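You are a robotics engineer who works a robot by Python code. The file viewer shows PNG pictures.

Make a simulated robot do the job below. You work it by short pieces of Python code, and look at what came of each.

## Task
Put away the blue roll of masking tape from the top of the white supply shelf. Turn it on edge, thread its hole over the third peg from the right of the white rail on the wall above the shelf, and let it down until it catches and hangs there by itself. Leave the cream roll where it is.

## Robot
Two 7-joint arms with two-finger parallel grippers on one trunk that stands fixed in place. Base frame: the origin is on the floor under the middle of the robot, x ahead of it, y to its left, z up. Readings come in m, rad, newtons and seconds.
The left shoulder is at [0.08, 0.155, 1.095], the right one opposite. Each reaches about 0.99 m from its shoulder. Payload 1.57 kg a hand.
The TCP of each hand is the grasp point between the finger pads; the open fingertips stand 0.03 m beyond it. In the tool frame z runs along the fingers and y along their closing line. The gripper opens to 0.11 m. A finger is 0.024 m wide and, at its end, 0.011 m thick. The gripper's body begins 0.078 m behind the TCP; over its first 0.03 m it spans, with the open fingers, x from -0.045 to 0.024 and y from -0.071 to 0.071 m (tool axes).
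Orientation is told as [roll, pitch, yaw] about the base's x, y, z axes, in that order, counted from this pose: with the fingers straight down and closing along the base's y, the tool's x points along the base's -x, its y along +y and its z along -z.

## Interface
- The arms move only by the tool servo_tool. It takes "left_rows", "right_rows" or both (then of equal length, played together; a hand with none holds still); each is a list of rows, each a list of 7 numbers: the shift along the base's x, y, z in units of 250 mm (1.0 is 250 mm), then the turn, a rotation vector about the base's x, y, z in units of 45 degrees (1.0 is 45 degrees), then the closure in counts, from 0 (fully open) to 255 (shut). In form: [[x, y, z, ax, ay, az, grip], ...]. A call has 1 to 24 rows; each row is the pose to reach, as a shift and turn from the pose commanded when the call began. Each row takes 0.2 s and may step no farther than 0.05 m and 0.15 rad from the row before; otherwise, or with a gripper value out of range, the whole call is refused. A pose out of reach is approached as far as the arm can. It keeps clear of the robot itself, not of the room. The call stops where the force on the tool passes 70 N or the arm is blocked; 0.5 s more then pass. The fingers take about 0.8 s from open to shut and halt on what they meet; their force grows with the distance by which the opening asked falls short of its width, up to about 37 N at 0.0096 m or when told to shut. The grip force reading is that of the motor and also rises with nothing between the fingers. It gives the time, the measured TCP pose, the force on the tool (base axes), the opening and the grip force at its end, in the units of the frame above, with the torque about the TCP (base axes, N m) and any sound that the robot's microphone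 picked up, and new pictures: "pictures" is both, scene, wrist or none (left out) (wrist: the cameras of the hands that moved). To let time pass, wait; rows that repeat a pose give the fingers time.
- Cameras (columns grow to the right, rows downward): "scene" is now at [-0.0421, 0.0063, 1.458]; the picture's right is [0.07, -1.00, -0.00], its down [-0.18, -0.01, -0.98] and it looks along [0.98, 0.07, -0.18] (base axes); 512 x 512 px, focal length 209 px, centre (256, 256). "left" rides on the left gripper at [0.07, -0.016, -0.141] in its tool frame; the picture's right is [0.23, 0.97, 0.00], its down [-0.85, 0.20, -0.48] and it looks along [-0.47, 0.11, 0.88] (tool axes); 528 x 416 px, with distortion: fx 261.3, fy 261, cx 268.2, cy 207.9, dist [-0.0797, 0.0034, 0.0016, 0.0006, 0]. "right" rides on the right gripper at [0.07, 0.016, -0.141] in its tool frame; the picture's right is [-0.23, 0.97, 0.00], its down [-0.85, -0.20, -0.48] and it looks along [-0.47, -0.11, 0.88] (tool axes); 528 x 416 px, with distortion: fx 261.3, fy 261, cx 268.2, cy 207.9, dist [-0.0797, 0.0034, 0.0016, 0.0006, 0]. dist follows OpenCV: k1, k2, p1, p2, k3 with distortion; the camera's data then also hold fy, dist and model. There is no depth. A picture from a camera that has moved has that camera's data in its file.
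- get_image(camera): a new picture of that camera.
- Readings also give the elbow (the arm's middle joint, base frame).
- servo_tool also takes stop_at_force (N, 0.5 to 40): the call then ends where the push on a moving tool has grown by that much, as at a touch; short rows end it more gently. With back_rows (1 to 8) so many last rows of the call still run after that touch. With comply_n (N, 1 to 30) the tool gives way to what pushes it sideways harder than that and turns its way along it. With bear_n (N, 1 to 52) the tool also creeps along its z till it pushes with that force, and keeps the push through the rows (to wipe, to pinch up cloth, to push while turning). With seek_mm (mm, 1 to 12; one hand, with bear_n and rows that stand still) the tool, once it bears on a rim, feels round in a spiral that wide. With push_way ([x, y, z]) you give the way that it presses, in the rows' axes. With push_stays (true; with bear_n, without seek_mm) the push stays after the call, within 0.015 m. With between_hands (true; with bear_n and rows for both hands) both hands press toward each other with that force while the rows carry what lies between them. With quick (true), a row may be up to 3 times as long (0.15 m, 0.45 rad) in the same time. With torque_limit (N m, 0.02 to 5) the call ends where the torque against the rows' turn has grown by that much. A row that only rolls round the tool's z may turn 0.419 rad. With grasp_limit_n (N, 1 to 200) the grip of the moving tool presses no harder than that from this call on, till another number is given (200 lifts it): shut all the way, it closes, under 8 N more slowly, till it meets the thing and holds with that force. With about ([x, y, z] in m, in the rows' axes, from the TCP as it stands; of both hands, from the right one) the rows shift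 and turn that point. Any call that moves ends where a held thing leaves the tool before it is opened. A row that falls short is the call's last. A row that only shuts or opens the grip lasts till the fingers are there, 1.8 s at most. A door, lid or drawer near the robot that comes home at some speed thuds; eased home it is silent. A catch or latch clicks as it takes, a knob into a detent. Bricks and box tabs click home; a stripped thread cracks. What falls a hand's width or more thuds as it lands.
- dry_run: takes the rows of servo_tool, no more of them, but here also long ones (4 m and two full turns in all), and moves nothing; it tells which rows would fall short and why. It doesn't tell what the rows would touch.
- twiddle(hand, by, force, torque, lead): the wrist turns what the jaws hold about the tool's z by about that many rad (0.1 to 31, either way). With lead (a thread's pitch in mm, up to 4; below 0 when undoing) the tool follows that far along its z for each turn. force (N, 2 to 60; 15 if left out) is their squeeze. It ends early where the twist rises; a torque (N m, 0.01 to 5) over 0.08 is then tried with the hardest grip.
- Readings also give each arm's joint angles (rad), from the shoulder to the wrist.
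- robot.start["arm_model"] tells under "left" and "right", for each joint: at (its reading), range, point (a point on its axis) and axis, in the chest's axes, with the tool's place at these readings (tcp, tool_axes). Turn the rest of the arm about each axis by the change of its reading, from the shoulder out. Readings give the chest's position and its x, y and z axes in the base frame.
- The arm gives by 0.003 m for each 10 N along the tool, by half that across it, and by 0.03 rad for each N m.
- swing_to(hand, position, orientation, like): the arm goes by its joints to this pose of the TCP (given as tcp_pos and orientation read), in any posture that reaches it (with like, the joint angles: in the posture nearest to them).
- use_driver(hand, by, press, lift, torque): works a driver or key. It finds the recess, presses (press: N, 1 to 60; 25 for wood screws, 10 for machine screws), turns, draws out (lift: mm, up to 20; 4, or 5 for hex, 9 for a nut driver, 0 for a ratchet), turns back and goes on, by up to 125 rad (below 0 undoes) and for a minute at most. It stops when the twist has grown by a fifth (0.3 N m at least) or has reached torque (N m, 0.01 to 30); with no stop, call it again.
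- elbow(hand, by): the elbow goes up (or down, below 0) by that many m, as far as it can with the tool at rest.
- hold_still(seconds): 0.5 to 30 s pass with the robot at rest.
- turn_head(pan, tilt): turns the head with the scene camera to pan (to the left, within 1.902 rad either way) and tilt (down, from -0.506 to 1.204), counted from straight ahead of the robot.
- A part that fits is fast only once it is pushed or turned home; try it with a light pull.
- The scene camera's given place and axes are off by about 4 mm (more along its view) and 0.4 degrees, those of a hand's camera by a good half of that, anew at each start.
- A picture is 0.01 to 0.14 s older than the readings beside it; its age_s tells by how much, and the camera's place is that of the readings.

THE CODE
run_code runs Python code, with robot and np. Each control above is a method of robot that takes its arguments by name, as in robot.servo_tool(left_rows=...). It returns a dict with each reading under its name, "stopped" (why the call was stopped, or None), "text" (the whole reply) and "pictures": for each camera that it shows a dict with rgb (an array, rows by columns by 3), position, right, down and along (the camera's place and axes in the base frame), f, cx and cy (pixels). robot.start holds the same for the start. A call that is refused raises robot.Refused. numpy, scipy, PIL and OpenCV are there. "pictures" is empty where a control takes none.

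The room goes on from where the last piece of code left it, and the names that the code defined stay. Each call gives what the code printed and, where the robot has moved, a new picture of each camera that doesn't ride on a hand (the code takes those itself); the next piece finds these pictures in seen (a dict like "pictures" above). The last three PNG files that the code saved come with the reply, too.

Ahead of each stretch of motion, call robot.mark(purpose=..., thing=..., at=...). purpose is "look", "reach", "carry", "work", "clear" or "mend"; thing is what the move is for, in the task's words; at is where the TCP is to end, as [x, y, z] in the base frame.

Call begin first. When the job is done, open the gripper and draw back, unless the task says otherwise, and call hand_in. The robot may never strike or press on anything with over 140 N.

Request:
begin()

```text
The code runs in /workdir/runs/start0.
clock: 0.0
left_tcp_pos: [0.4952, 0.1546, 1.3407]
left_orientation: [0.0, 0.003, 0.0]
left_contact_force: [0.1, 0.5, 0.7]
left_torque: [-0.02, -0.01, -0.02]
left_width: 0.11
left_gripper_force: 0.1
left_joint angles: [-0.197, 0.112, -0.01, 1.285, -0.159, 1.772, 0.157]
left_elbow: [0.1605, 0.2008, 1.4777]
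right_tcp_pos: [0.4946, -0.155, 1.3398]
right_orientation: [0.0, 0.002, 0.002]
right_contact_force: [-0.3, 0.2, 0.1]
right_torque: [0.0, -0.01, 0.0]
right_width: 0.1097
right_gripper_force: 0.1
right_joint angles: [-0.258, 0.113, -0.082, 1.285, -0.152, 1.77, 0.148]
right_elbow: [0.1599, -0.199, 1.4769]
chest position: [0.0836, 0.0, 1.0946]
chest axes: [[1.0, 0.0, -0.0026], [0.0, 1.0, 0.0], [0.0026, 0.0, 1.0]]
head pan, tilt: [0.066, 0.183]
at 0 s; pictures: scene
```

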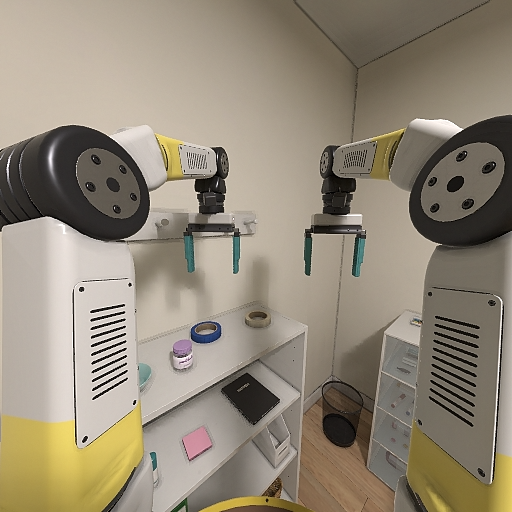

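```python
import numpy as np, cv2, json
from PIL import Image
print(robot.start.keys())
print(robot.start['arm_model'])
def save(p,name,scale=1,crop=None):
    im=Image.fromarray(np.asarray(p['rgb']).astype(np.uint8))
    if crop: im=im.crop(crop)
    if scale!=1: im=im.resize((int(im.width*scale),int(im.height*scale)),Image.BICUBIC)
    im.save(name)
P={}
for c in ['scene','left','right']:
    r=robot.get_image(camera=c)
    p=r['pictures'][c]; P[c]=p
    print(c,{k:v for k,v in p.items() if k!='rgb'})
    save(p,c+'0.png',2)
```

```text
dict_keys(['stopped', 'text', 'clock', 'left_tcp_pos', 'left_orientation', 'left_contact_force', 'left_torque', 'left_width', 'left_gripper_force', 'left_joint angles', 'left_elbow', 'right_tcp_pos', 'right_orientation', 'right_contact_force', 'right_torque', 'right_width', 'right_gripper_force', 'right_joint angles', 'right_elbow', 'chest position', 'chest axes', 'head pan, tilt', 'pictures', 'arm_model'])
{'left': {'at': [-0.19687, 0.1124, -0.01065, 1.28439, -0.15952, 1.77064, 0.15638], 'range': [[-2.25147, 2.25147], [-1.46608, 2.05949], [-2.56563, 2.56563], [0.03491, 2.56563], [-2.86234, 2.86234], [-2.00713, 2.00713], [-3.00197, 3.00197]], 'point': [[-0.0025, 0.1311, -0.1478], [-0.0028, 0.155, 0.0003], [0.0098, 0.1711, 0.1162], [0.0769, 0.2009, 0.3835], [0.1779, 0.1911, 0.4433], [0.4067, 0.155, 0.4912], [0.407, 0.155, 0.4212]], 'axis': [[-0.0026, 0.1593, 0.9872], [0.1961, 0.9681, -0.1557], [-0.1075, -0.1366, -0.9848], [0.1857, 0.9703, -0.1549], [-0.9673, 0.1528, -0.2025], [0.1559, 0.9878, 0.0007], [-0.0041, 0.0, 1.0]], 'slides': [False, False, False, False, False, False, False], 'tcp': [0.4077, 0.155, 0.2482], 'tool_axes': [[-1.0, 0.0001, -0.0041], [0.0001, 1.0, 0.0], [0.0041, 0.0, -1.0]]}, 'right': {'at': [-0.25848, 0.11275, -0.08203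, 1.28439, -0.15149, 1.76941, 0.14853], 'range': [[-2.25147, 2.25147], [-1.46608, 2.05949], [-2.56563, 2.56563], [0.03491, 2.56563], [-2.86234, 2.86234], [-2.00713, 2.00713], [-3.00197, 3.00197]], 'point': [[-0.0025, -0.1311, -0.1478], [-0.0028, -0.155, 0.0003], [0.0097, -0.1703, 0.1163], [0.0765, -0.1986, 0.3839], [0.1776, -0.1894, 0.4436], [0.4067, -0.155, 0.4912], [0.407, -0.155, 0.4212]], 'axis': [[0.0026, 0.1593, -0.9872], [-0.2561, 0.9544, 0.1534], [0.1062, -0.1299, 0.9858], [-0.1765, 0.9732, 0.1473], [0.9687, 0.1452, 0.2014], [-0.1481, 0.989, -0.0006], [0.0041, 0.0, -1.0]], 'slides': [False, False, False, False, False, False, False], 'tcp': [0.4077, -0.155, 0.2482], 'tool_axes': [[-1.0, -0.0001, -0.0041], [-0.0001, 1.0, 0.0], [0.0041, 0.0, -1.0]]}}
scene {'position': array([-0.0421,  0.0063,  1.458 ]), 'right': array([ 6.630e-02, -9.978e-01, -2.000e-04]), 'down': array([-0.1839, -0.0121, -0.9829]), 'along': array([ 0.9807,  0.0652, -0.1843]), 'f': 208.8, 'cx': 256.0, 'cy': 256.0, 'age_s': 0.02}
left {'position': array([0.424 , 0.1397, 1.481 ]), 'right': array([-0.2282,  0.9737, -0.0015]), 'down': array([0.8558, 0.2013, 0.4766]), 'along': array([ 0.4644,  0.1075, -0.8791]), 'f': 261.3, 'cx': 268.2, 'cy': 207.9, 'fy': 261.0, 'dist': array([-0.0797,  0.0034,  0.0016,  0.0006,  0.    ]), 'model': 'radial', 'age_s': 0.027}
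right {'position': array([ 0.4254, -0.1399,  1.4821]), 'right': array([2.277e-01, 9.738e-01, 3.000e-04]), 'down': array([ 0.856 , -0.2003,  0.4767]), 'along': array([ 0.4642, -0.1083, -0.8791]), 'f': 261.3, 'cx': 268.2, 'cy': 207.9, 'fy': 261.0, 'dist': array([-0.0797,  0.0034,  0.0016,  0.0006,  0.    ]), 'model': 'radial', 'age_s': 0.044}
at 0 s; pictures: scene0.png, left0.png, right0.png
```

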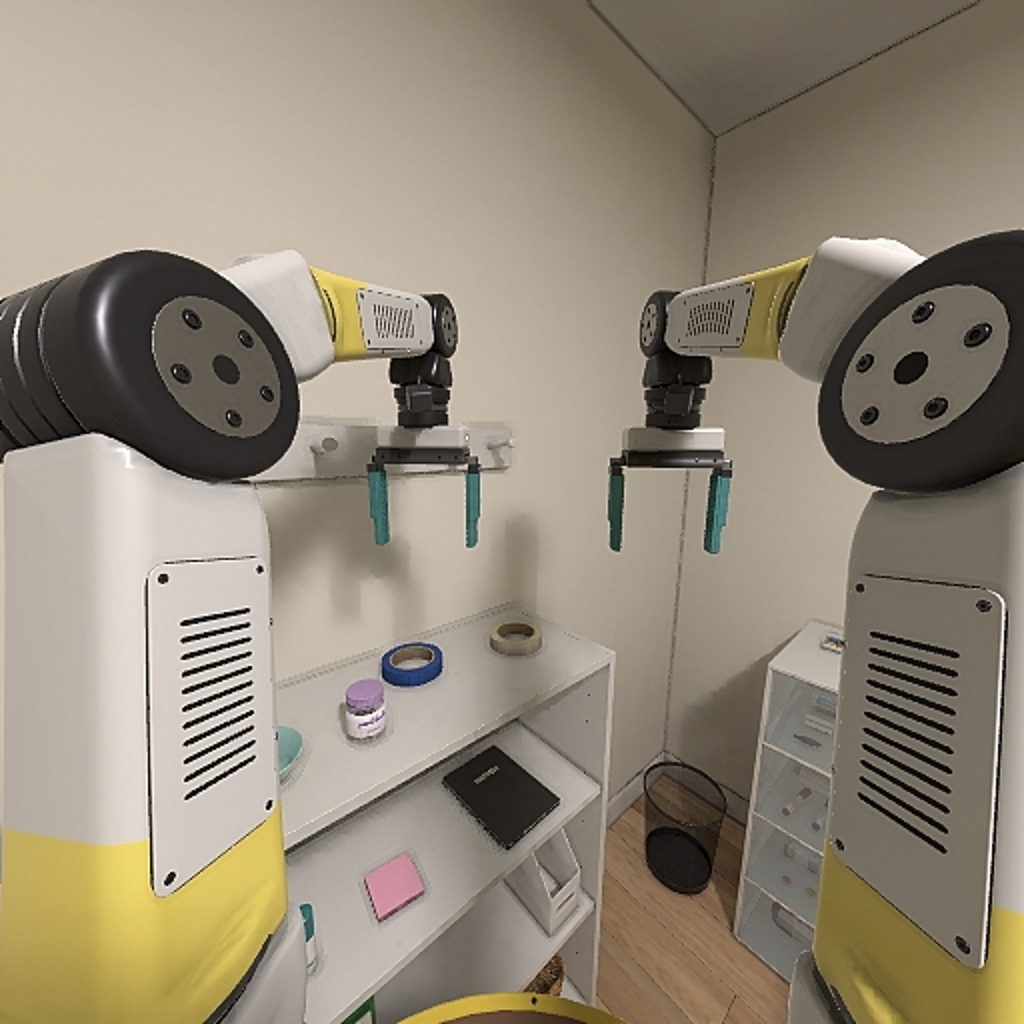

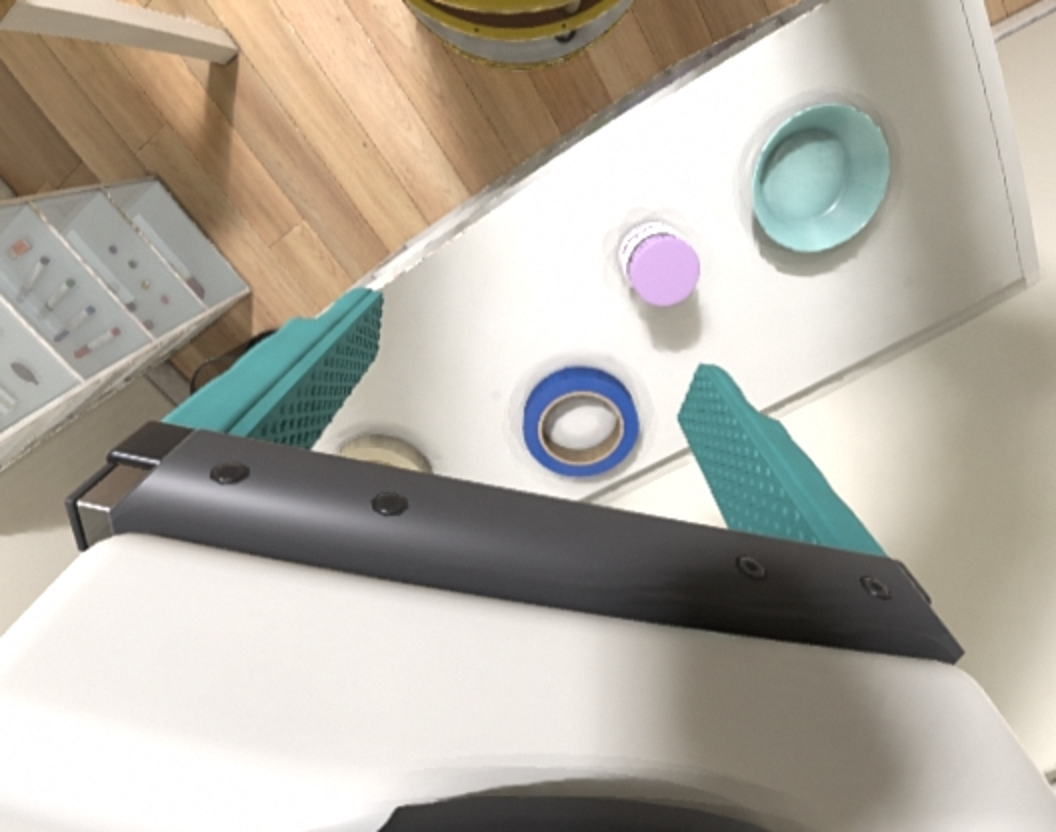

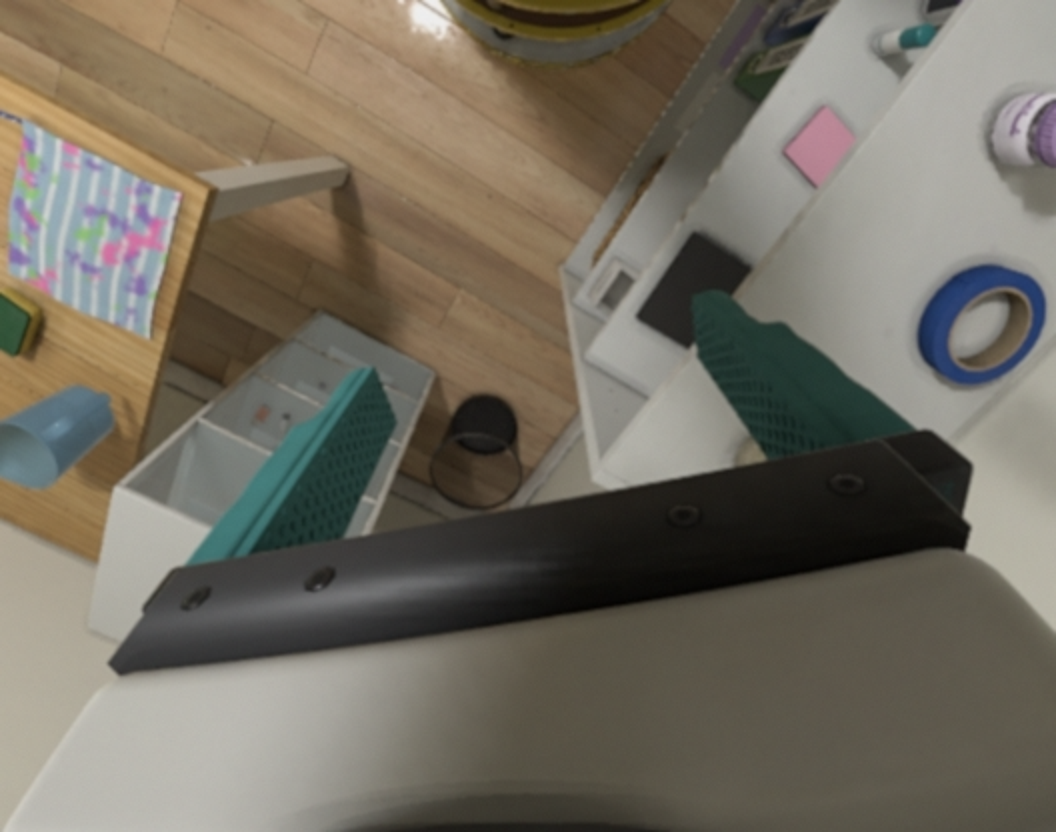

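```python
save(P['scene'],'a.png',6,(110,190,280,270))
save(P['scene'],'b.png',6,(130,280,320,400))
save(P['left'],'c.png',8,(240,160,340,260))
```

```text
at 0 s; pictures: a.png, b.png, c.png
```

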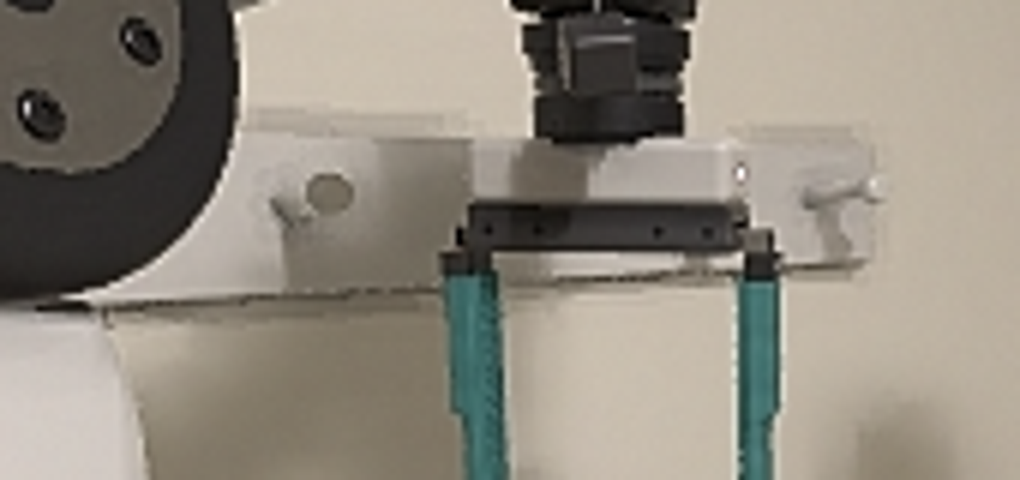

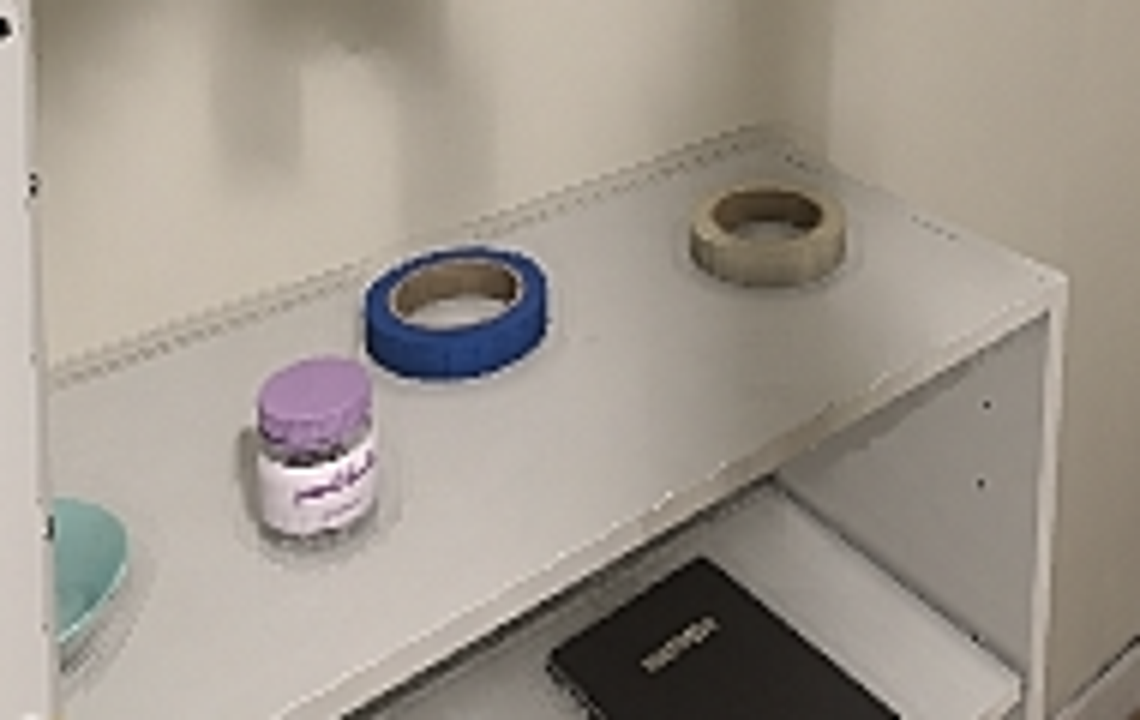

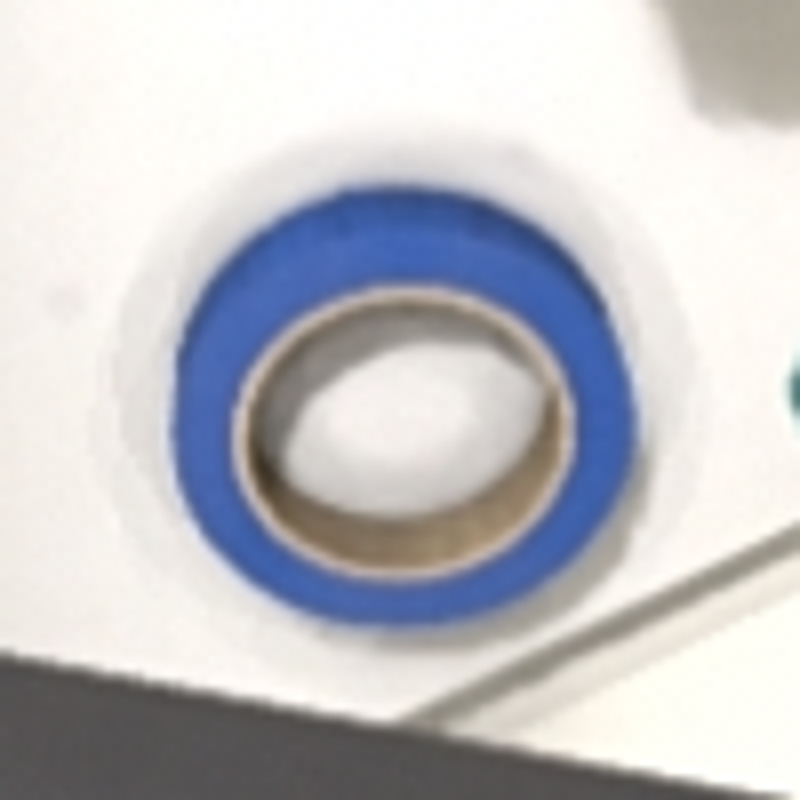

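```python
from scipy.spatial.transform import Rotation as Rot
from scipy.optimize import least_squares
def KD(p):
    K=np.array([[p['f'],0,p['cx']],[0,p.get('fy',p['f']),p['cy']],[0,0,1.]])
    D=np.array(p.get('dist',np.zeros(5)),float)
    return K,D
def Rc(p):
    M=np.array([p['right'],p['down'],p['along']],float).T
    U,_,Vt=np.linalg.svd(M); return U@Vt
OFF=0.5 # continuous coords: pixel centre i+0.5 ; principal point in which convention unknown
def ray(p,u,v):
    K,D=KD(p)
    n=cv2.undistortPoints(np.array([[[u,v]]],float),K,D)[0,0]
    d=Rc(p)@np.array([n[0],n[1],1.]); return np.array(p['position'],float),d/np.linalg.norm(d)
def proj(p,X):
    K,D=KD(p); X=np.atleast_2d(X)
    c=(X-np.array(p['position']))@Rc(p)
    uv,_=cv2.projectPoints(c.reshape(-1,1,3),np.zeros(3),np.zeros(3),K,D)
    return uv.reshape(-1,2)
def tri(obs):
    A=np.zeros((3,3));b=np.zeros(3)
    for p,u,v in obs:
        o,d=ray(p,u,v);M=np.eye(3)-np.outer(d,d);A+=M;b+=M@o
    X=np.linalg.solve(A,b)
    return X,[np.round(proj(p,X)[0]-[u,v],1) for p,u,v in obs]
def onz(p,u,v,z):
    o,d=ray(p,u,v); return o+d*(z-o[2])/d[2]
S,L,R=P['scene'],P['left'],P['right']
print('roll top centre',tri([(S,130+455/6,280+291/6),(L,240+404/8,160+432/8),(R,991/2,329/2)]))
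print('jar lid',tri([(S,130+315/6,280+390/6),(L,664/2,270/2)]))
print('shelf front right',tri([(S,130+1064/6,280+275/6),(R,595/2,481/2)]))
save(R,'c.png',8,(440,115,528,215))
```

```text
roll top centre (array([0.65875554, 0.23821795, 1.04776465]), [array([0.6, 0.4]), array([0.1, 1.3]), array([ 0.8, -1.1])])
jar lid (array([0.48673627, 0.25203834, 1.09505387]), [array([0.6, 0. ]), array([ 1.1, -0. ])])
shelf front right (array([ 0.76603974, -0.15318871,  1.014651  ]), [array([0.1, 0. ]), array([0.2, 0. ])])
at 0 s; pictures: c.png
```

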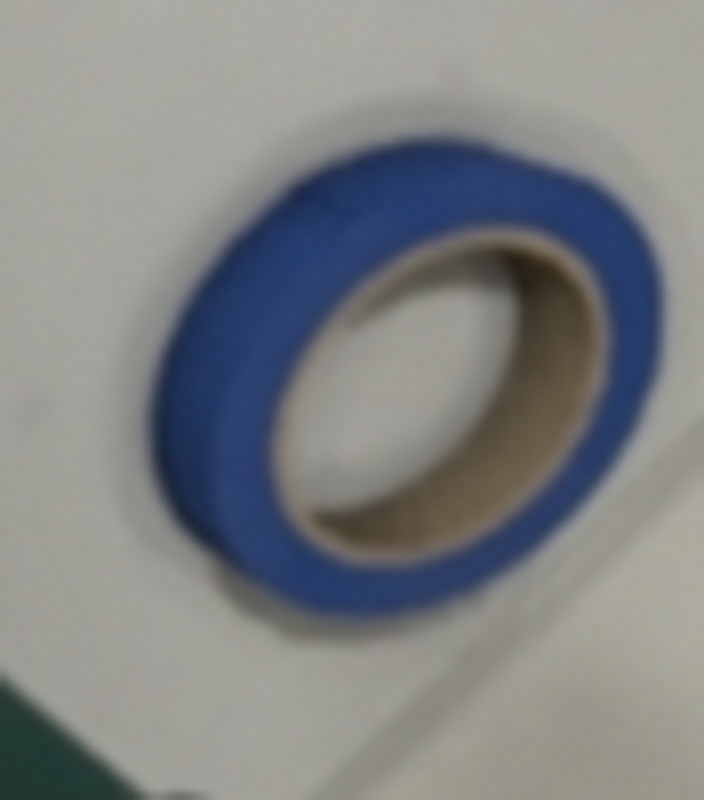

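```python
def up(p,crop,s):
    im=Image.fromarray(np.asarray(p['rgb']).astype(np.uint8)).crop(crop)
    return np.array(im.resize((im.width*s,im.height*s),Image.BICUBIC))
def bluecont(p,crop,s=8,thr=None):
    a=up(p,crop,s).astype(float)
    b=a[...,2]-a[...,0]
    t=0.5*(np.percentile(b[b>20],60)+np.median(b[b<10])) if thr is None else thr
    m=(b>t).astype(np.uint8)
    cs,h=cv2.findContours(m,cv2.RETR_CCOMP,cv2.CHAIN_APPROX_NONE)
    cs=sorted(cs,key=cv2.contourArea,reverse=True)
    return [ (c[:,0,:]+0.5)/s+np.array(crop[:2]) for c in cs[:2]]
C={'S':(S,bluecont(S,(180,312,232,352))),'L':(L,bluecont(L,(250,170,330,250))),'R':(R,bluecont(R,(450,122,528,200)))}
th=np.linspace(0,2*np.pi,120,endpoint=False)
def circ(c,r,z): return np.c_[c[0]+r*np.cos(th),c[1]+r*np.sin(th),np.full_like(th,z)]
def sd(poly,pts):
    poly=poly.astype(np.float32)
    return np.array([cv2.pointPolygonTest(poly,(float(a),float(b)),True) for a,b in pts])
def res(x,keys,off):
    out=[]
    for k in keys:
        p,(co,ci)=C[k]
        o=np.vstack([proj(p,circ(x[:2],x[3],x[2])),proj(p,circ(x[:2],x[3],x[2]-x[5]))])+off
        hull=cv2.convexHull(o.astype(np.float32))[:,0,:]
        out+=list(sd(hull,co[::15]))
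        out+=list(sd(proj(p,circ(x[:2],x[4],x[2]))+off,ci[::15]))
    return np.array(out)
for off in (0,0.5):
  for keys in (['S','L','R'],['L','R'],['S','L']):
    f=least_squares(res,[0.658,0.238,1.047,0.053,0.04,0.024],args=(keys,off),diff_step=1e-3,x_scale=0.01,loss='soft_l1')
    print(off,keys,f.x.round(4),np.sqrt(np.mean(f.fun**2)))
z=1.022
print('L back edge',onz(L,580/2,501/2,z),onz(L,1022/2,279/2,z),onz(L,800/2,402/2,z))
print('L left edge',onz(L,957/2,0,z))
print('L front edge',onz(L,400/2,278/2,z),onz(L,835/2,0,z))
print('S back',onz(S,130+60/6,280+385/6,z),onz(S,130+765/6,280+135/6,z))
print('S front',onz(S,130+280/6,280+715/6,z),onz(S,130+1064/6,280+275/6,z))
```

```text
0 ['S', 'L', 'R'] [0.661  0.2381 1.0462 0.0551 0.0423 0.0234] 1.5594826625541447
0 ['L', 'R'] [0.6611 0.2381 1.0462 0.0552 0.0423 0.024 ] 0.7091743962944169
0 ['S', 'L'] [0.6572 0.2373 1.049  0.0547 0.0417 0.0225] 1.8230571152943154
0.5 ['S', 'L', 'R'] [0.6597 0.2366 1.0466 0.0551 0.0422 0.0228] 1.6166623974296752
0.5 ['L', 'R'] [0.6599 0.2368 1.0463 0.0551 0.0423 0.024 ] 0.6463371572101526
0.5 ['S', 'L'] [0.6543 0.2353 1.0528 0.0542 0.0413 0.0223] 1.8280387032523533
L back edge [0.75921168 0.26673283 1.022     ] [0.41793422 0.60706313 1.022     ] [0.59025276 0.44972582 1.022     ]
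L left edge [0.23979567 0.42526405 1.022     ]
L front edge [0.55890655 0.04675477 1.022     ] [0.27207476 0.33115052 1.022     ]
S back [0.58816095 0.45336892 1.022     ] [0.97465356 0.06615131 1.022     ]
S front [0.37929998 0.22783938 1.022     ] [ 0.75289443 -0.15018449  1.022     ]
at 0 s; pictures: none, as the robot has not moved
```

```python
n=np.array([1,1,0])/2**.5; w=np.array([1,-1,0])/2**.5; Z=np.array([0,0,1.])
def nw(X): X=np.array(X); return np.round([X@n,X@w,X[2]],4)
def onn(p,u,v,d0):
    o,d=ray(p,u,v); return o+d*(d0-o@n)/(d@n)
for d0 in (0.72,0.735):
    print(d0)
    for nm,(u,v) in dict(b1=(810,202),bk=(285,208),railTR=(868,142),railBR=(862,262),railBL=(110,312),railTL=(245,135)).items():
        print(nm,nw(onn(S,110+u/6,190+v/6,d0)))
for d0 in (0.64,0.66,0.68):
    print(d0,nw(onn(S,110+872/6,190+188/6,d0)),nw(onn(S,110+330/6,190+192/6,d0)))
print('cream',nw(onz(S,130+768/6,280+212/6,1.046)))
print('floor/wall',nw(onz(S,665/2,752/2,0.08)), nw(onz(R,580/2,408/2,0.0)),nw(onz(L,1000/2,25/2,0.0)))
R0=np.diag([-1.,1,-1])
def ori2R(o): return Rot.from_euler('xyz',o).as_matrix()@R0
def R2ori(M): return Rot.from_matrix(M@R0.T).as_euler('xyz')
st=robot.start
p0=np.array(st['left_tcp_pos']);Rs=ori2R(st['left_orientation'])
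roll=np.array([0.660,0.237,1.046])
Rg=ori2R([0,0,np.pi/4])
Rh=Rot.from_rotvec(w*np.pi/2).as_matrix()@Rg
print(Rg.round(2),Rh.round(2))
def row(p,M,g,p0,M0): return list((np.array(p)-p0)/0.25)+list(Rot.from_matrix(M@M0.T).as_rotvec()/(np.pi/4))+[g]
for s in (1,-1):
    g=roll+s*0.047*w+Z*0.01
    r=robot.dry_run(left_rows=[row(g+Z*.08,Rg,120,p0,Rs),row(g,Rg,120,p0,Rs),row(g+Z*.08,Rg,120,p0,Rs),row(n*0.6+w*(0.2+s*.047)+Z*1.41,Rh,120,p0,Rs),row(n*0.68+w*(0.2+s*.047)+Z*1.41,Rh,120,p0,Rs)])
    print(r['text'])
```

```text
0.72
b1 [0.72   0.5526 1.4279]
bk [0.72   0.1819 1.4324]
railTR [0.72   0.61   1.4725]
railBR [0.72   0.6037 1.3805]
railBL [0.72   0.0923 1.3814]
railTL [0.72   0.1647 1.4719]
0.735
b1 [0.735  0.5644 1.4273]
bk [0.735  0.1863 1.4319]
railTR [0.735  0.623  1.4728]
railBR [0.735  0.6165 1.379 ]
railBL [0.735  0.0948 1.3799]
railTL [0.735  0.1687 1.4722]
0.64 [0.64   0.5445 1.4396] [0.64   0.1809 1.4427]
0.66 [0.66   0.5619 1.4391] [0.66   0.1873 1.4422]
0.68 [0.68   0.5793 1.4385] [0.68   0.1938 1.4417]
cream [0.5913 0.5168 1.046 ]
floor/wall [0.7446 1.535  0.08  ] [0.7298 0.9844 0.    ] [ 0.7362 -0.9644  0.    ]
[[-0.71 -0.71  0.  ]
 [-0.71  0.71  0.  ]
 [ 0.    0.   -1.  ]] [[ 0.   -0.71  0.71]
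 [-0.    0.71  0.71]
 [-1.   -0.   -0.  ]]
every row is in reach
every row is in reach
at 0 s; pictures: scene
```

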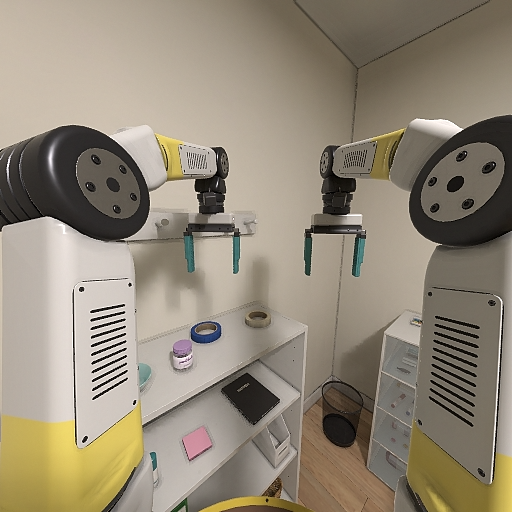

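```python
from scipy.spatial.transform import Slerp
def B(a,b,z): return n*a+w*b+Z*z
cmd={'p':p0.copy(),'R':Rs.copy(),'g':0}
def cnt(width): return int(round(255*(1-width/0.11)))
def bez(pts,t):
    pts=[np.array(q,float) for q in pts]
    while len(pts)>1: pts=[a*(1-t)+b*t for a,b in zip(pts[:-1],pts[1:])]
    return pts[0]
def ease(t): return 0.5*t+0.5*(3*t*t-2*t**3)
def mk(poses):
    rows=[row(p,M,g,cmd['p'],cmd['R']) for p,M,g in poses]
    pp,MM=cmd['p'],cmd['R'];ms=ma=0
    for p,M,g in poses:
        ms=max(ms,np.linalg.norm(p-pp));ma=max(ma,Rot.from_matrix(M@MM.T).magnitude());pp,MM=p,M
    print('rows',len(rows),'max step',round(ms,4),round(ma,3))
    return [[float(x) for x in r] for r in rows]
def curve(ctrl,M1,g1,N):
    sl=Slerp([0,1],Rot.from_matrix([cmd['R'],M1]))
    out=[]
    for i in range(1,N+1):
        t=ease(i/N)
        out.append((bez([cmd['p']]+ctrl,t),sl(min(t,1)).as_matrix(),int(round(cmd['g']+(g1-cmd['g'])*min(1,i/N*1.5)))))
    return out
def show(r):
    print('stopped',r['stopped'],'| nw',nw(r['left_tcp_pos']),'ori',r['left_orientation'],'F',r['left_contact_force'],'T',r['left_torque'],'w',r['left_width'],r['left_gripper_force'])
    print('q',r['left_joint angles'],'elbow',nw(r['left_elbow']))
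def go(poses,**kw):
    r=robot.servo_tool(left_rows=mk(poses),**kw)
    if r['stopped']:
        cmd.update(p=np.array(r['left_tcp_pos']),R=ori2R(r['left_orientation']),g=poses[-1][2]); print(r['text'])
    else: cmd.update(p=np.array(poses[-1][0]),R=poses[-1][1],g=poses[-1][2])
    show(r); return r
print(nw(roll))
hov=B(0.618,0.2535,1.108)
robot.mark(purpose='reach',thing='blue roll of masking tape',at=[float(x) for x in B(0.634,0.2535,1.056)])
r1=go(curve([B(0.53,0.25,1.17),hov],Rg,cnt(0.046),11),pictures='both')
L1=robot.get_image(camera='left')['pictures']['left'];S1=robot.get_image(camera='scene')['pictures']['scene']
save(L1,'a.png',2);save(S1,'b.png',6,(110,180,280,270))
```

```text
[0.6343 0.2991 1.046 ]
rows 11 max step 0.0334 0.089
stopped None | nw [0.6172 0.2526 1.1081] ori [0.001, -0.002, 0.786] F [0.3, 0.6, 0.9] T [0.01, -0.06, -0.01] w 0.0462 0.0
q [-0.031, 0.417, -0.201, 1.482, -0.086, 1.223, 0.661] elbow [0.3429 0.0448 1.4315]
at 3 s; pictures: scene, a.png, b.png
```

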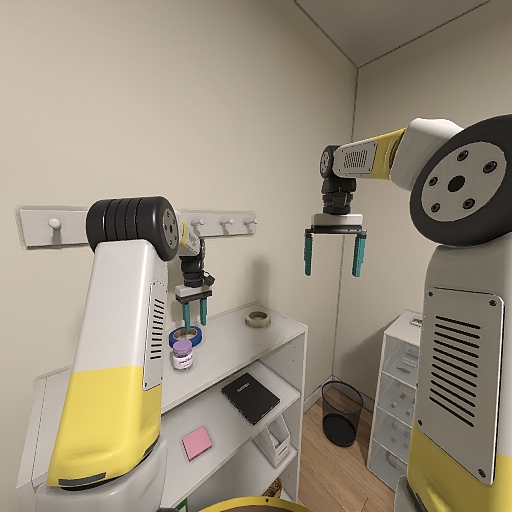

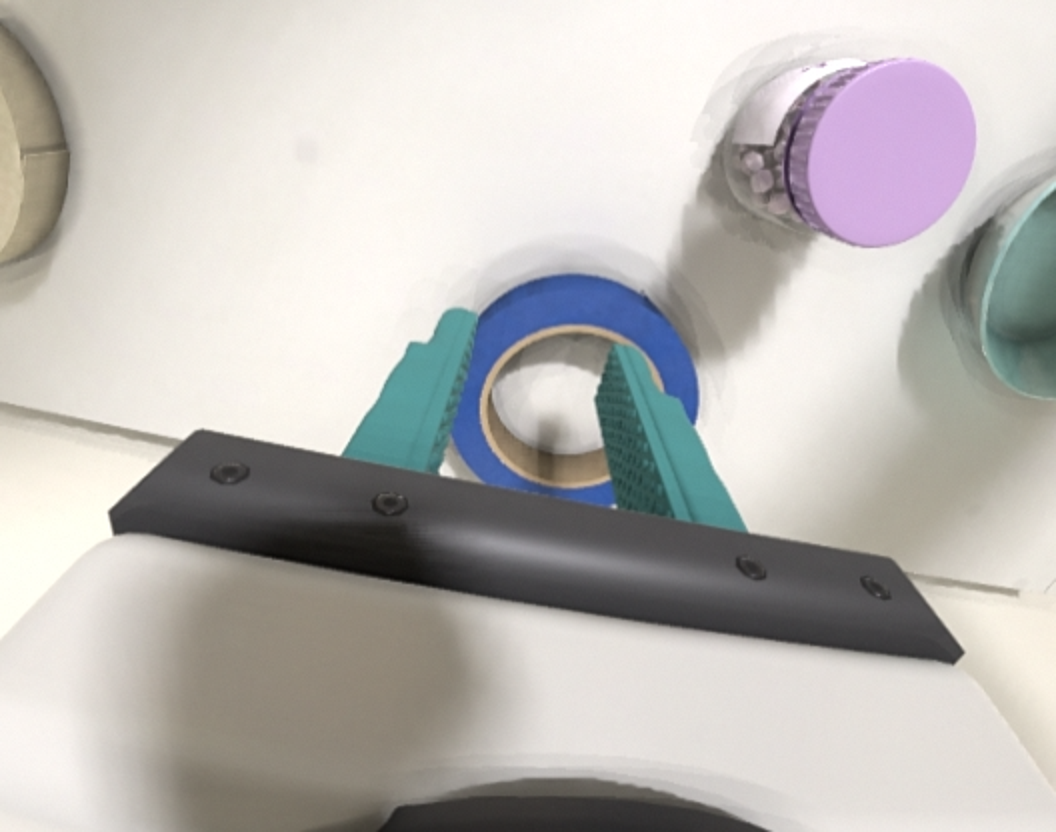

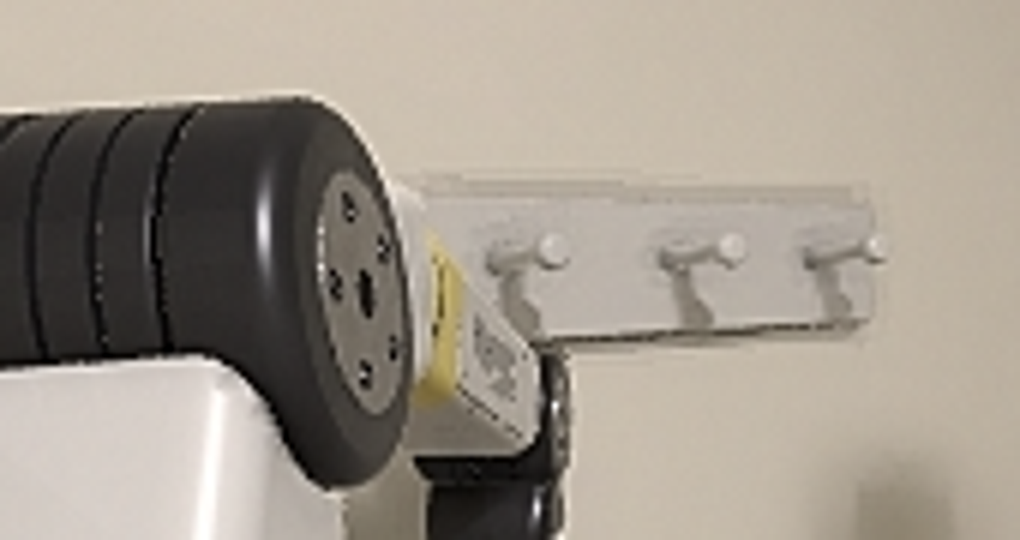

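```python
save(L1,'a.png',6,(210,125,360,265))
# blue contour in near picture, dropping parts that border on fingers / body
def bluepts(p,crop,s=6):
    a=up(p,crop,s).astype(float)
    b=a[...,2]-a[...,1]
    t=0.5*np.percentile(b[b>25],60)+0.5*np.median(b[b<5])
    m=(b>t).astype(np.uint8)
    bad=((a[...,1]-a[...,0]>25)&(a[...,2]-a[...,1]<12))|((a.max(2)<125)&(np.ptp(a,axis=2)<18))
    bad=cv2.morphologyEx(bad.astype(np.uint8),cv2.MORPH_OPEN,np.ones((9,9),np.uint8))
    bad=cv2.dilate(bad,np.ones((5*s,5*s),np.uint8))
    cs,h=cv2.findContours(m,cv2.RETR_LIST,cv2.CHAIN_APPROX_NONE)
    pts=np.vstack([c[:,0,:] for c in cs if cv2.contourArea(c)>2000])
    pts=pts[bad[pts[:,1],pts[:,0]]==0]
    return (pts+0.5)/s+np.array(crop[:2])
pts1=bluepts(L1,(210,125,360,265))
def res1(x,p,pts,off):
    o=np.vstack([proj(p,circ(x[:2],x[3],x[2])),proj(p,circ(x[:2],x[3],x[2]-x[5]))])+off
    hull=cv2.convexHull(o.astype(np.float32))[:,0,:]
    a=sd(hull,pts);b=sd(proj(p,circ(x[:2],x[4],x[2]))+off,pts)
    return np.where(abs(a)<abs(b),a,b)
for off in (0,0.5):
  for keys in (['L'],['L','R']):
    f=least_squares(lambda x:np.r_[res(x,keys,off),res1(x,L1,pts1[::12],off)],[0.660,0.237,1.046,0.055,0.042,0.024],diff_step=1e-3,x_scale=0.01,loss='soft_l1')
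    print(off,keys,f.x.round(4),nw(f.x[:3]),np.sqrt(np.mean(f.fun**2)))
x=f.x
im=up(L1,(210,125,360,265),6).copy()
for rr,zz in ((x[3],x[2]),(x[3],x[2]-x[5]),(x[4],x[2]),(0.038,x[2]),(0.038,x[2]-x[5])):
    for u,v in (proj(L1,circ(x[:2],rr,zz))+0.5-[210,125])*6: cv2.circle(im,(int(u),int(v)),1,(255,0,0),-1)
Image.fromarray(im).save('a.png')
for nm,b_,k_ in (('1',(812,262),(872,248)),('2',(672,260),(728,249)),('3',(500,262),(550,250))):
    print(nm,nw(onn(S1,110+b_[0]/6,180+b_[1]/6,0.715)),[nw(onn(S1,110+k_[0]/6,180+k_[1]/6,d)) for d in (0.645,0.655)])
print('wall/back edge',[nw(onz(L1,u/2,v/2,1.022)) for u,v in ((0,402),(180,441),(915,574),(1018,592))])
```

```text
0 ['L'] [0.6352 0.2288 1.0981 0.0578 0.033  0.0165] [0.611  0.2874 1.0981] 13.26777824727534
0 ['L', 'R'] [0.6612 0.2442 1.0387 0.0651 0.0416 0.0083] [0.6402 0.2949 1.0387] 15.1831710383853
0.5 ['L'] [0.631  0.2268 1.0939 0.0543 0.0328 0.0034] [0.6065 0.2858 1.0939] 14.231233272344236
0.5 ['L', 'R'] [0.6575 0.2422 1.0437 0.063  0.0402 0.0118] [0.6362 0.2937 1.0437] 14.993454218971667
1 [0.715  0.5504 1.4279] [array([0.645 , 0.5486, 1.4393]), array([0.655 , 0.5573, 1.439 ])]
2 [0.715  0.4292 1.4318] [array([0.645 , 0.4272, 1.4404]), array([0.655 , 0.4341, 1.4401])]
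3 [0.715  0.3058 1.4331] [array([0.645 , 0.3042, 1.4416]), array([0.655 , 0.3093, 1.4414])]
wall/back edge [array([0.7226, 0.5235, 1.022 ]), array([0.7233, 0.4207, 1.022 ]), array([ 0.7227, -0.0159,  1.022 ]), array([ 0.7242, -0.105 ,  1.022 ])]
at 3 s; pictures: a.png
```

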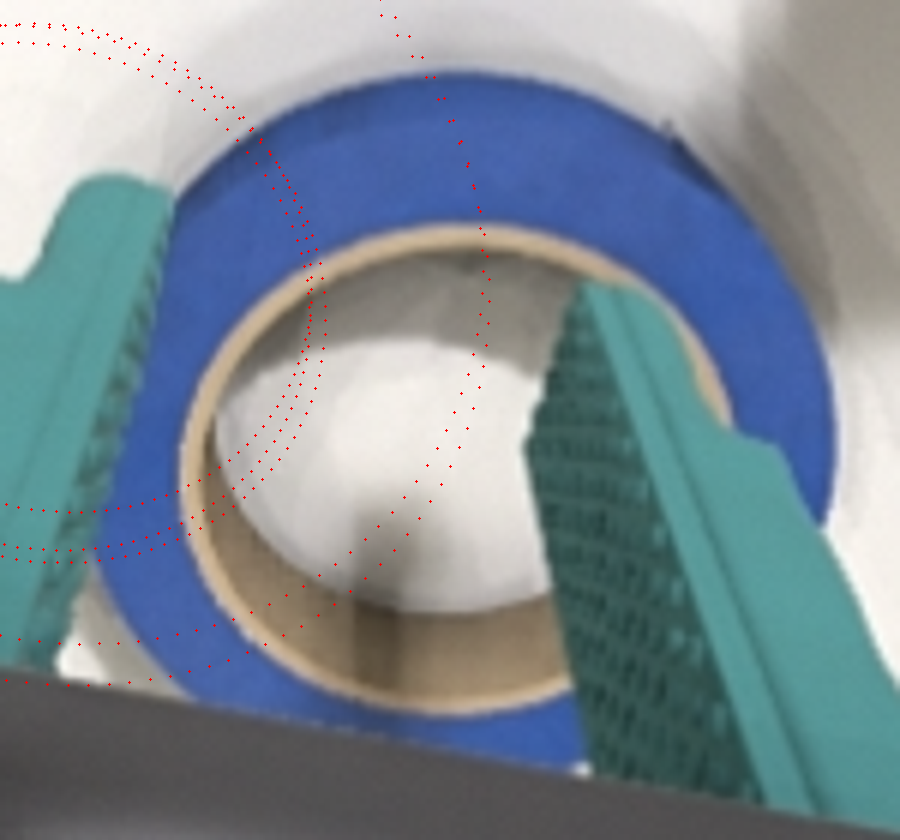

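```python
print(r1['text'])
L1b=robot.get_image(camera='left')['pictures']['left'];S1b=robot.get_image(camera='scene')['pictures']['scene'];R1=robot.get_image(camera='right')['pictures']['right']
c0=onz(L1b,210+465/6,125+470/6,1.046);print(nw(c0))
for nm,p in (('call',r1['pictures']['left']),('L1',L1),('L1b',L1b)):
    pts=bluepts(p,(210,125,360,265))
    for off in (0,0.5):
        f=least_squares(lambda x:res1(np.r_[x[:3],0.0551,0.0423,0.024],p,pts[::10],off),[c0[0],c0[1],1.046],diff_step=1e-3,x_scale=0.01,loss='soft_l1')
        print(nm,off,nw(f.x),np.sqrt(np.mean(f.fun**2)))
x=np.r_[f.x,0.0551,0.0423,0.024]
def overlay(p,crop,s,x,name):
    im=up(p,crop,s).copy()
    for rr,zz in ((x[3],x[2]),(x[3],x[2]-x[5]),(x[4],x[2]),(0.038,x[2]),(0.038,x[2]-x[5])):
        for u,v in (proj(p,circ(x[:2],rr,zz))+0.5-crop[:2])*s: cv2.circle(im,(int(u),int(v)),1,(255,0,0),-1)
    Image.fromarray(im).save(name)
overlay(L1b,(210,125,360,265),6,x,'a.png');overlay(S1b,(130,280,320,400),6,x,'b.png');overlay(R1,(380,20,528,220),4,x,'c.png')
print('jar',nw(tri([(L,664/2,270/2),(L1b,889/2,152/2)])[0]))
```

```text
clock: 3.4
left_tcp_pos: [0.6151, 0.2578, 1.1081]
left_orientation: [0.001, -0.002, 0.786]
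left_contact_force: [0.3, 0.6, 0.9]
left_torque: [0.01, -0.06, -0.01]
left_width: 0.0462
left_gripper_force: 0.0
left_joint angles: [-0.031, 0.417, -0.201, 1.482, -0.086, 1.223, 0.661]
left_elbow: [0.2741, 0.2108, 1.4315]
right_tcp_pos: [0.4943, -0.1551, 1.3397]
right_orientation: [0.0, 0.002, 0.002]
right_contact_force: [0.9, 0.1, -0.2]
right_torque: [0.02, 0.01, 0.02]
right_width: 0.1097
right_gripper_force: 0.1
right_joint angles: [-0.258, 0.112, -0.082, 1.286, -0.152, 1.77, 0.148]
right_elbow: [0.1599, -0.199, 1.4769]
left joints allow a turn about the tool's z of: [4.363, -3.142]
chest position: [0.0839, 0.0002, 1.0945]
chest axes: [[1.0, 0.0, -0.003], [0.0, 1.0, -0.0001], [0.003, 0.0001, 1.0]]
head pan, tilt: [0.066, 0.183]
[0.6454 0.2292 1.046 ]
call 0 [0.6497 0.2285 1.0441] 0.7073549844876971
call 0.5 [0.6495 0.229  1.0438] 0.7203798480015533
L1 0 [0.6498 0.2285 1.0441] 0.6850120352350012
L1 0.5 [0.6495 0.229  1.0439] 0.69757586159899
L1b 0 [0.6498 0.2285 1.0441] 0.7011891006871815
L1b 0.5 [0.6495 0.229  1.0439] 0.7141114883714805
jar [0.5243 0.1672 1.0832]
at 3 s; pictures: a.png, b.png, c.png
```

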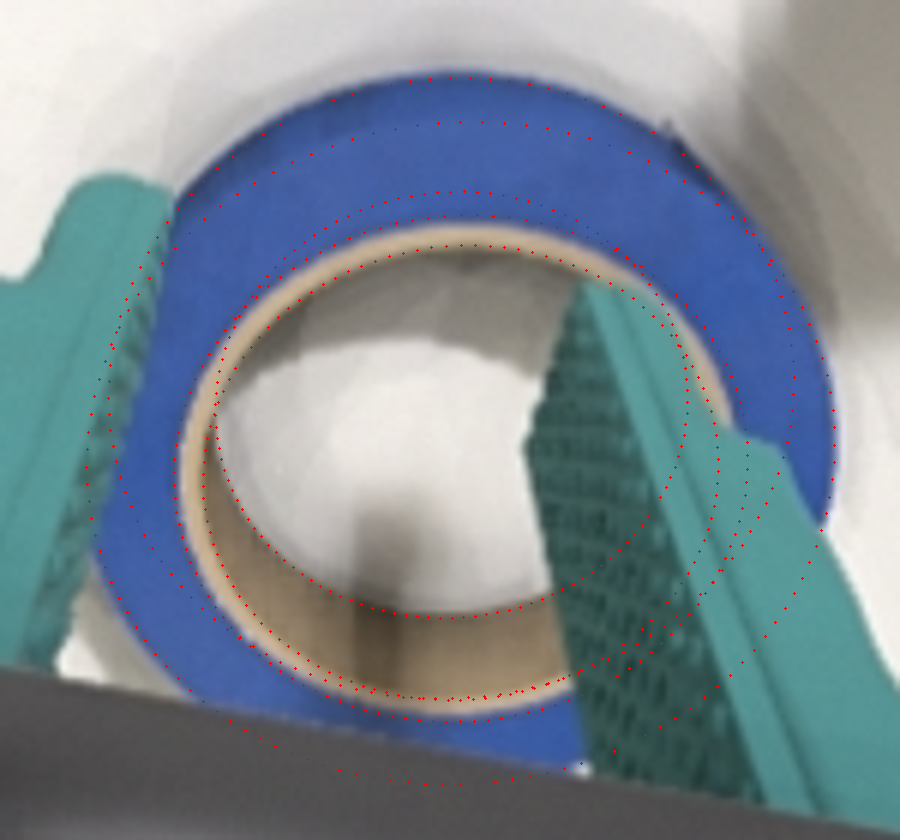

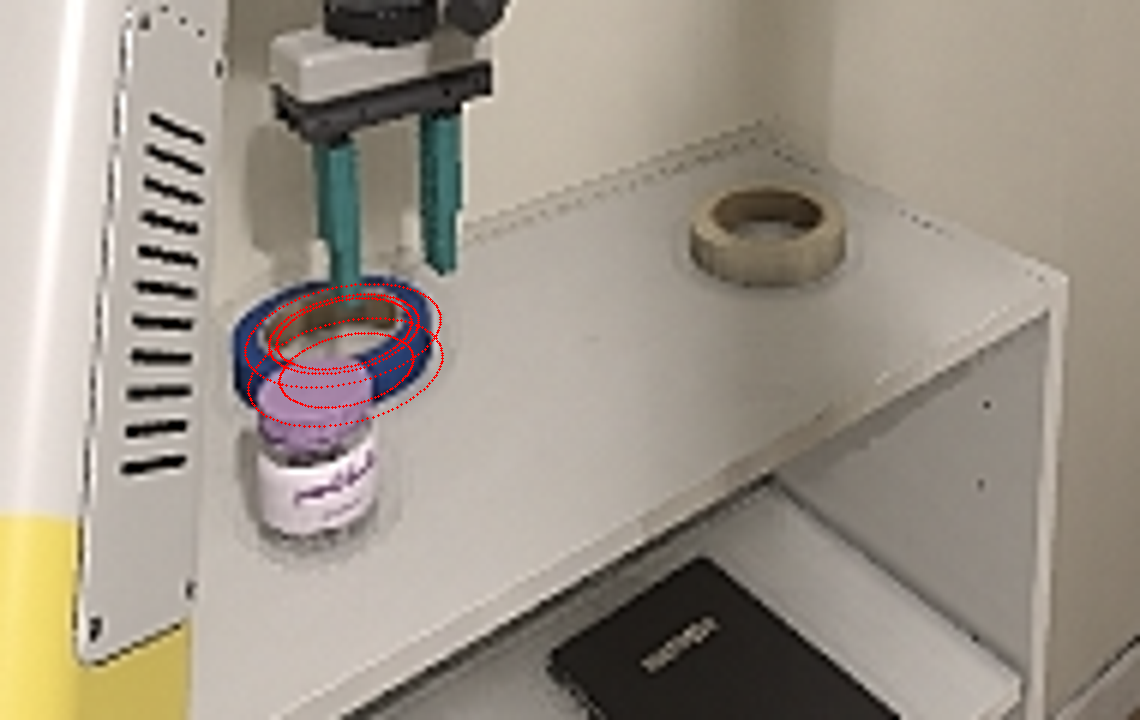

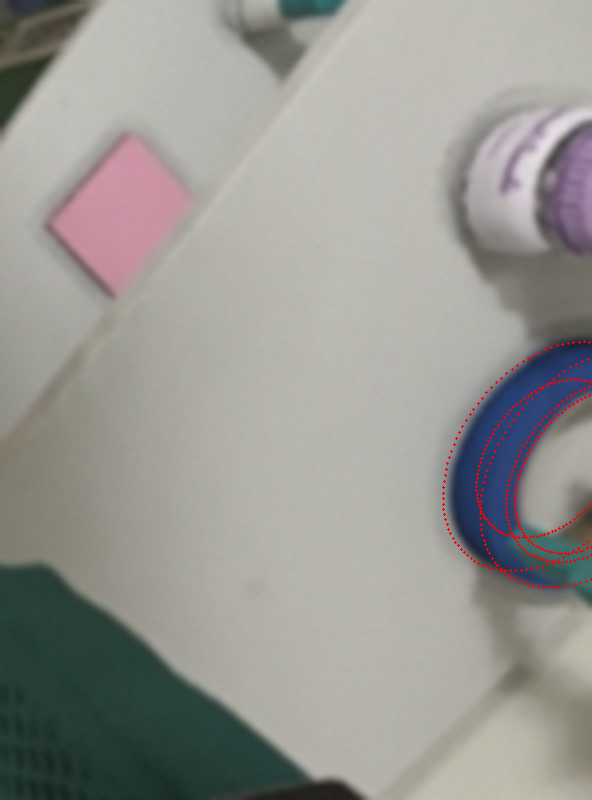

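```python
ob=[(L1,305.5/2,150/2),(L,240+65/8,160+297/8),(R,440+25/8,115+408/8),(R1,380+255/4,20+588/4),(S,130+592/6,280+338/6)]
for off in (0,0.5):
    o2=[(p,u-off,v-off) for p,u,v in ob]
    for sel in ([0,1],[0,1,2],[0,1,2,3,4]):
        X,e=tri([o2[i] for i in sel]);print(off,sel,nw(X),e)
pts=bluepts(L1b,(210,125,360,265))
for zt in (1.042,1.046,1.050):
    f=least_squares(lambda x:res1(np.r_[x[:2],zt,x[2],x[3],x[4]],L1b,pts[::10],0.5),[x[0],x[1],0.055,0.041,0.024],diff_step=1e-3,x_scale=0.01,loss='soft_l1')
    print(zt,nw(np.r_[f.x[:2],zt]),f.x[2:].round(4),np.sqrt(np.mean(f.fun**2)))
for s in (1,-1):
    g=B(0.646,0.229+s*0.0455,1.056)
    print(s,robot.dry_run(left_rows=[row(g,Rg,150,cmd['p'],cmd['R']),row(B(0.55,0.305+s*.0455,1.43),Rh,150,cmd['p'],cmd['R']),row(B(0.67,0.305+s*.0455,1.41),Rh,150,cmd['p'],cmd['R'])])['text'])
```

```text
0 [0, 1] [0.5692 0.3556 1.0226] [array([ 3. , -0.1]), array([-0.8,  0.9])]
0 [0, 1, 2] [0.5698 0.3567 1.0207] [array([2.6, 0.4]), array([-0.9,  0.9]), array([ 0. , -0.4])]
0 [0, 1, 2, 3, 4] [0.5703 0.3562 1.022 ] [array([2.4, 1.3]), array([-0.7,  1.3]), array([ 0.8, -0.2]), array([ 0.3, -0.8]), array([0.8, 0.2])]
0.5 [0, 1] [0.5692 0.3573 1.0189] [array([ 3.2, -0.1]), array([-0.8,  0.9])]
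0.5 [0, 1, 2] [0.569 0.357 1.02 ] [array([ 3.1, -0.2]), array([-0.8,  1. ]), array([-0. , -0.1])]
0.5 [0, 1, 2, 3, 4] [0.5693 0.3558 1.023 ] [array([3. , 0.5]), array([-0.3,  1.5]), array([1.4, 0.1]), array([ 0.9, -0.6]), array([1.3, 0.7])]
1.042 [0.6507 0.229  1.042 ] [0.056  0.042  0.0257] 0.2528374968037946
1.046 [0.6487 0.2298 1.046 ] [0.055  0.0412 0.0252] 0.2528404402897838
1.05 [0.6466 0.2306 1.05  ] [0.0539 0.0404 0.0247] 0.2528399783318788
1 every row is in reach
-1 every row is in reach
at 3 s; pictures: scene
```

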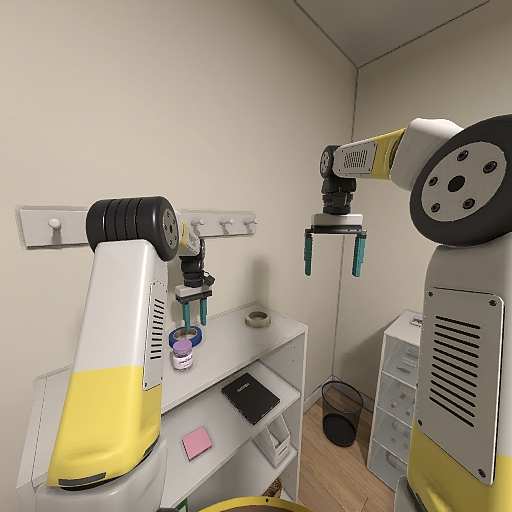

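```python
rc=B(0.648,0.2295,1.046)
gp=rc-w*0.0455; gp[2]=1.055
robot.mark(purpose='reach',thing='blue roll of masking tape',at=[float(v) for v in gp])
above=gp+Z*0.033
r2=go(curve([gp+Z*0.05,above],Rg,cmd['g'],4))
L2=robot.get_image(camera='left')['pictures']['left']
pts=bluepts(L2,(120,110,330,280))
f=least_squares(lambda x:res1(np.r_[x[:2],1.046,0.055,0.0412,0.025],L2,pts[::10],0.5),rc[:2],diff_step=1e-3,x_scale=0.01,loss='soft_l1')
rms=np.sqrt(np.mean(f.fun**2)); print(nw(np.r_[f.x,1.046]),rms)
overlay(L2,(120,110,330,280),5,np.r_[f.x,1.046,0.055,0.0412,0.025],'a.png')
if np.linalg.norm(f.x-rc[:2])<0.005 and rms<1.5:
    rc[:2]=f.x; gp=rc-w*0.0455; gp[2]=1.055
    r3=go(curve([gp],Rg,cmd['g'],3),stop_at_force=6,pictures='wrist')
    save(r3['pictures']['left'],'b.png',2)
```

```text
rows 4 max step 0.0295 0.0
stopped None | nw [0.6469 0.1833 1.0888] ori [0.001, -0.002, 0.786] F [0.5, -0.7, 0.4] T [0.0, -0.03, 0.03] w 0.0462 0.1
q [0.086, 0.386, -0.232, 1.555, -0.075, 1.159, 0.515] elbow [0.3507 0.0182 1.434 ]
[0.6495 0.2292 1.046 ] 2.6353366927972566
at 5 s; pictures: scene, a.png
```

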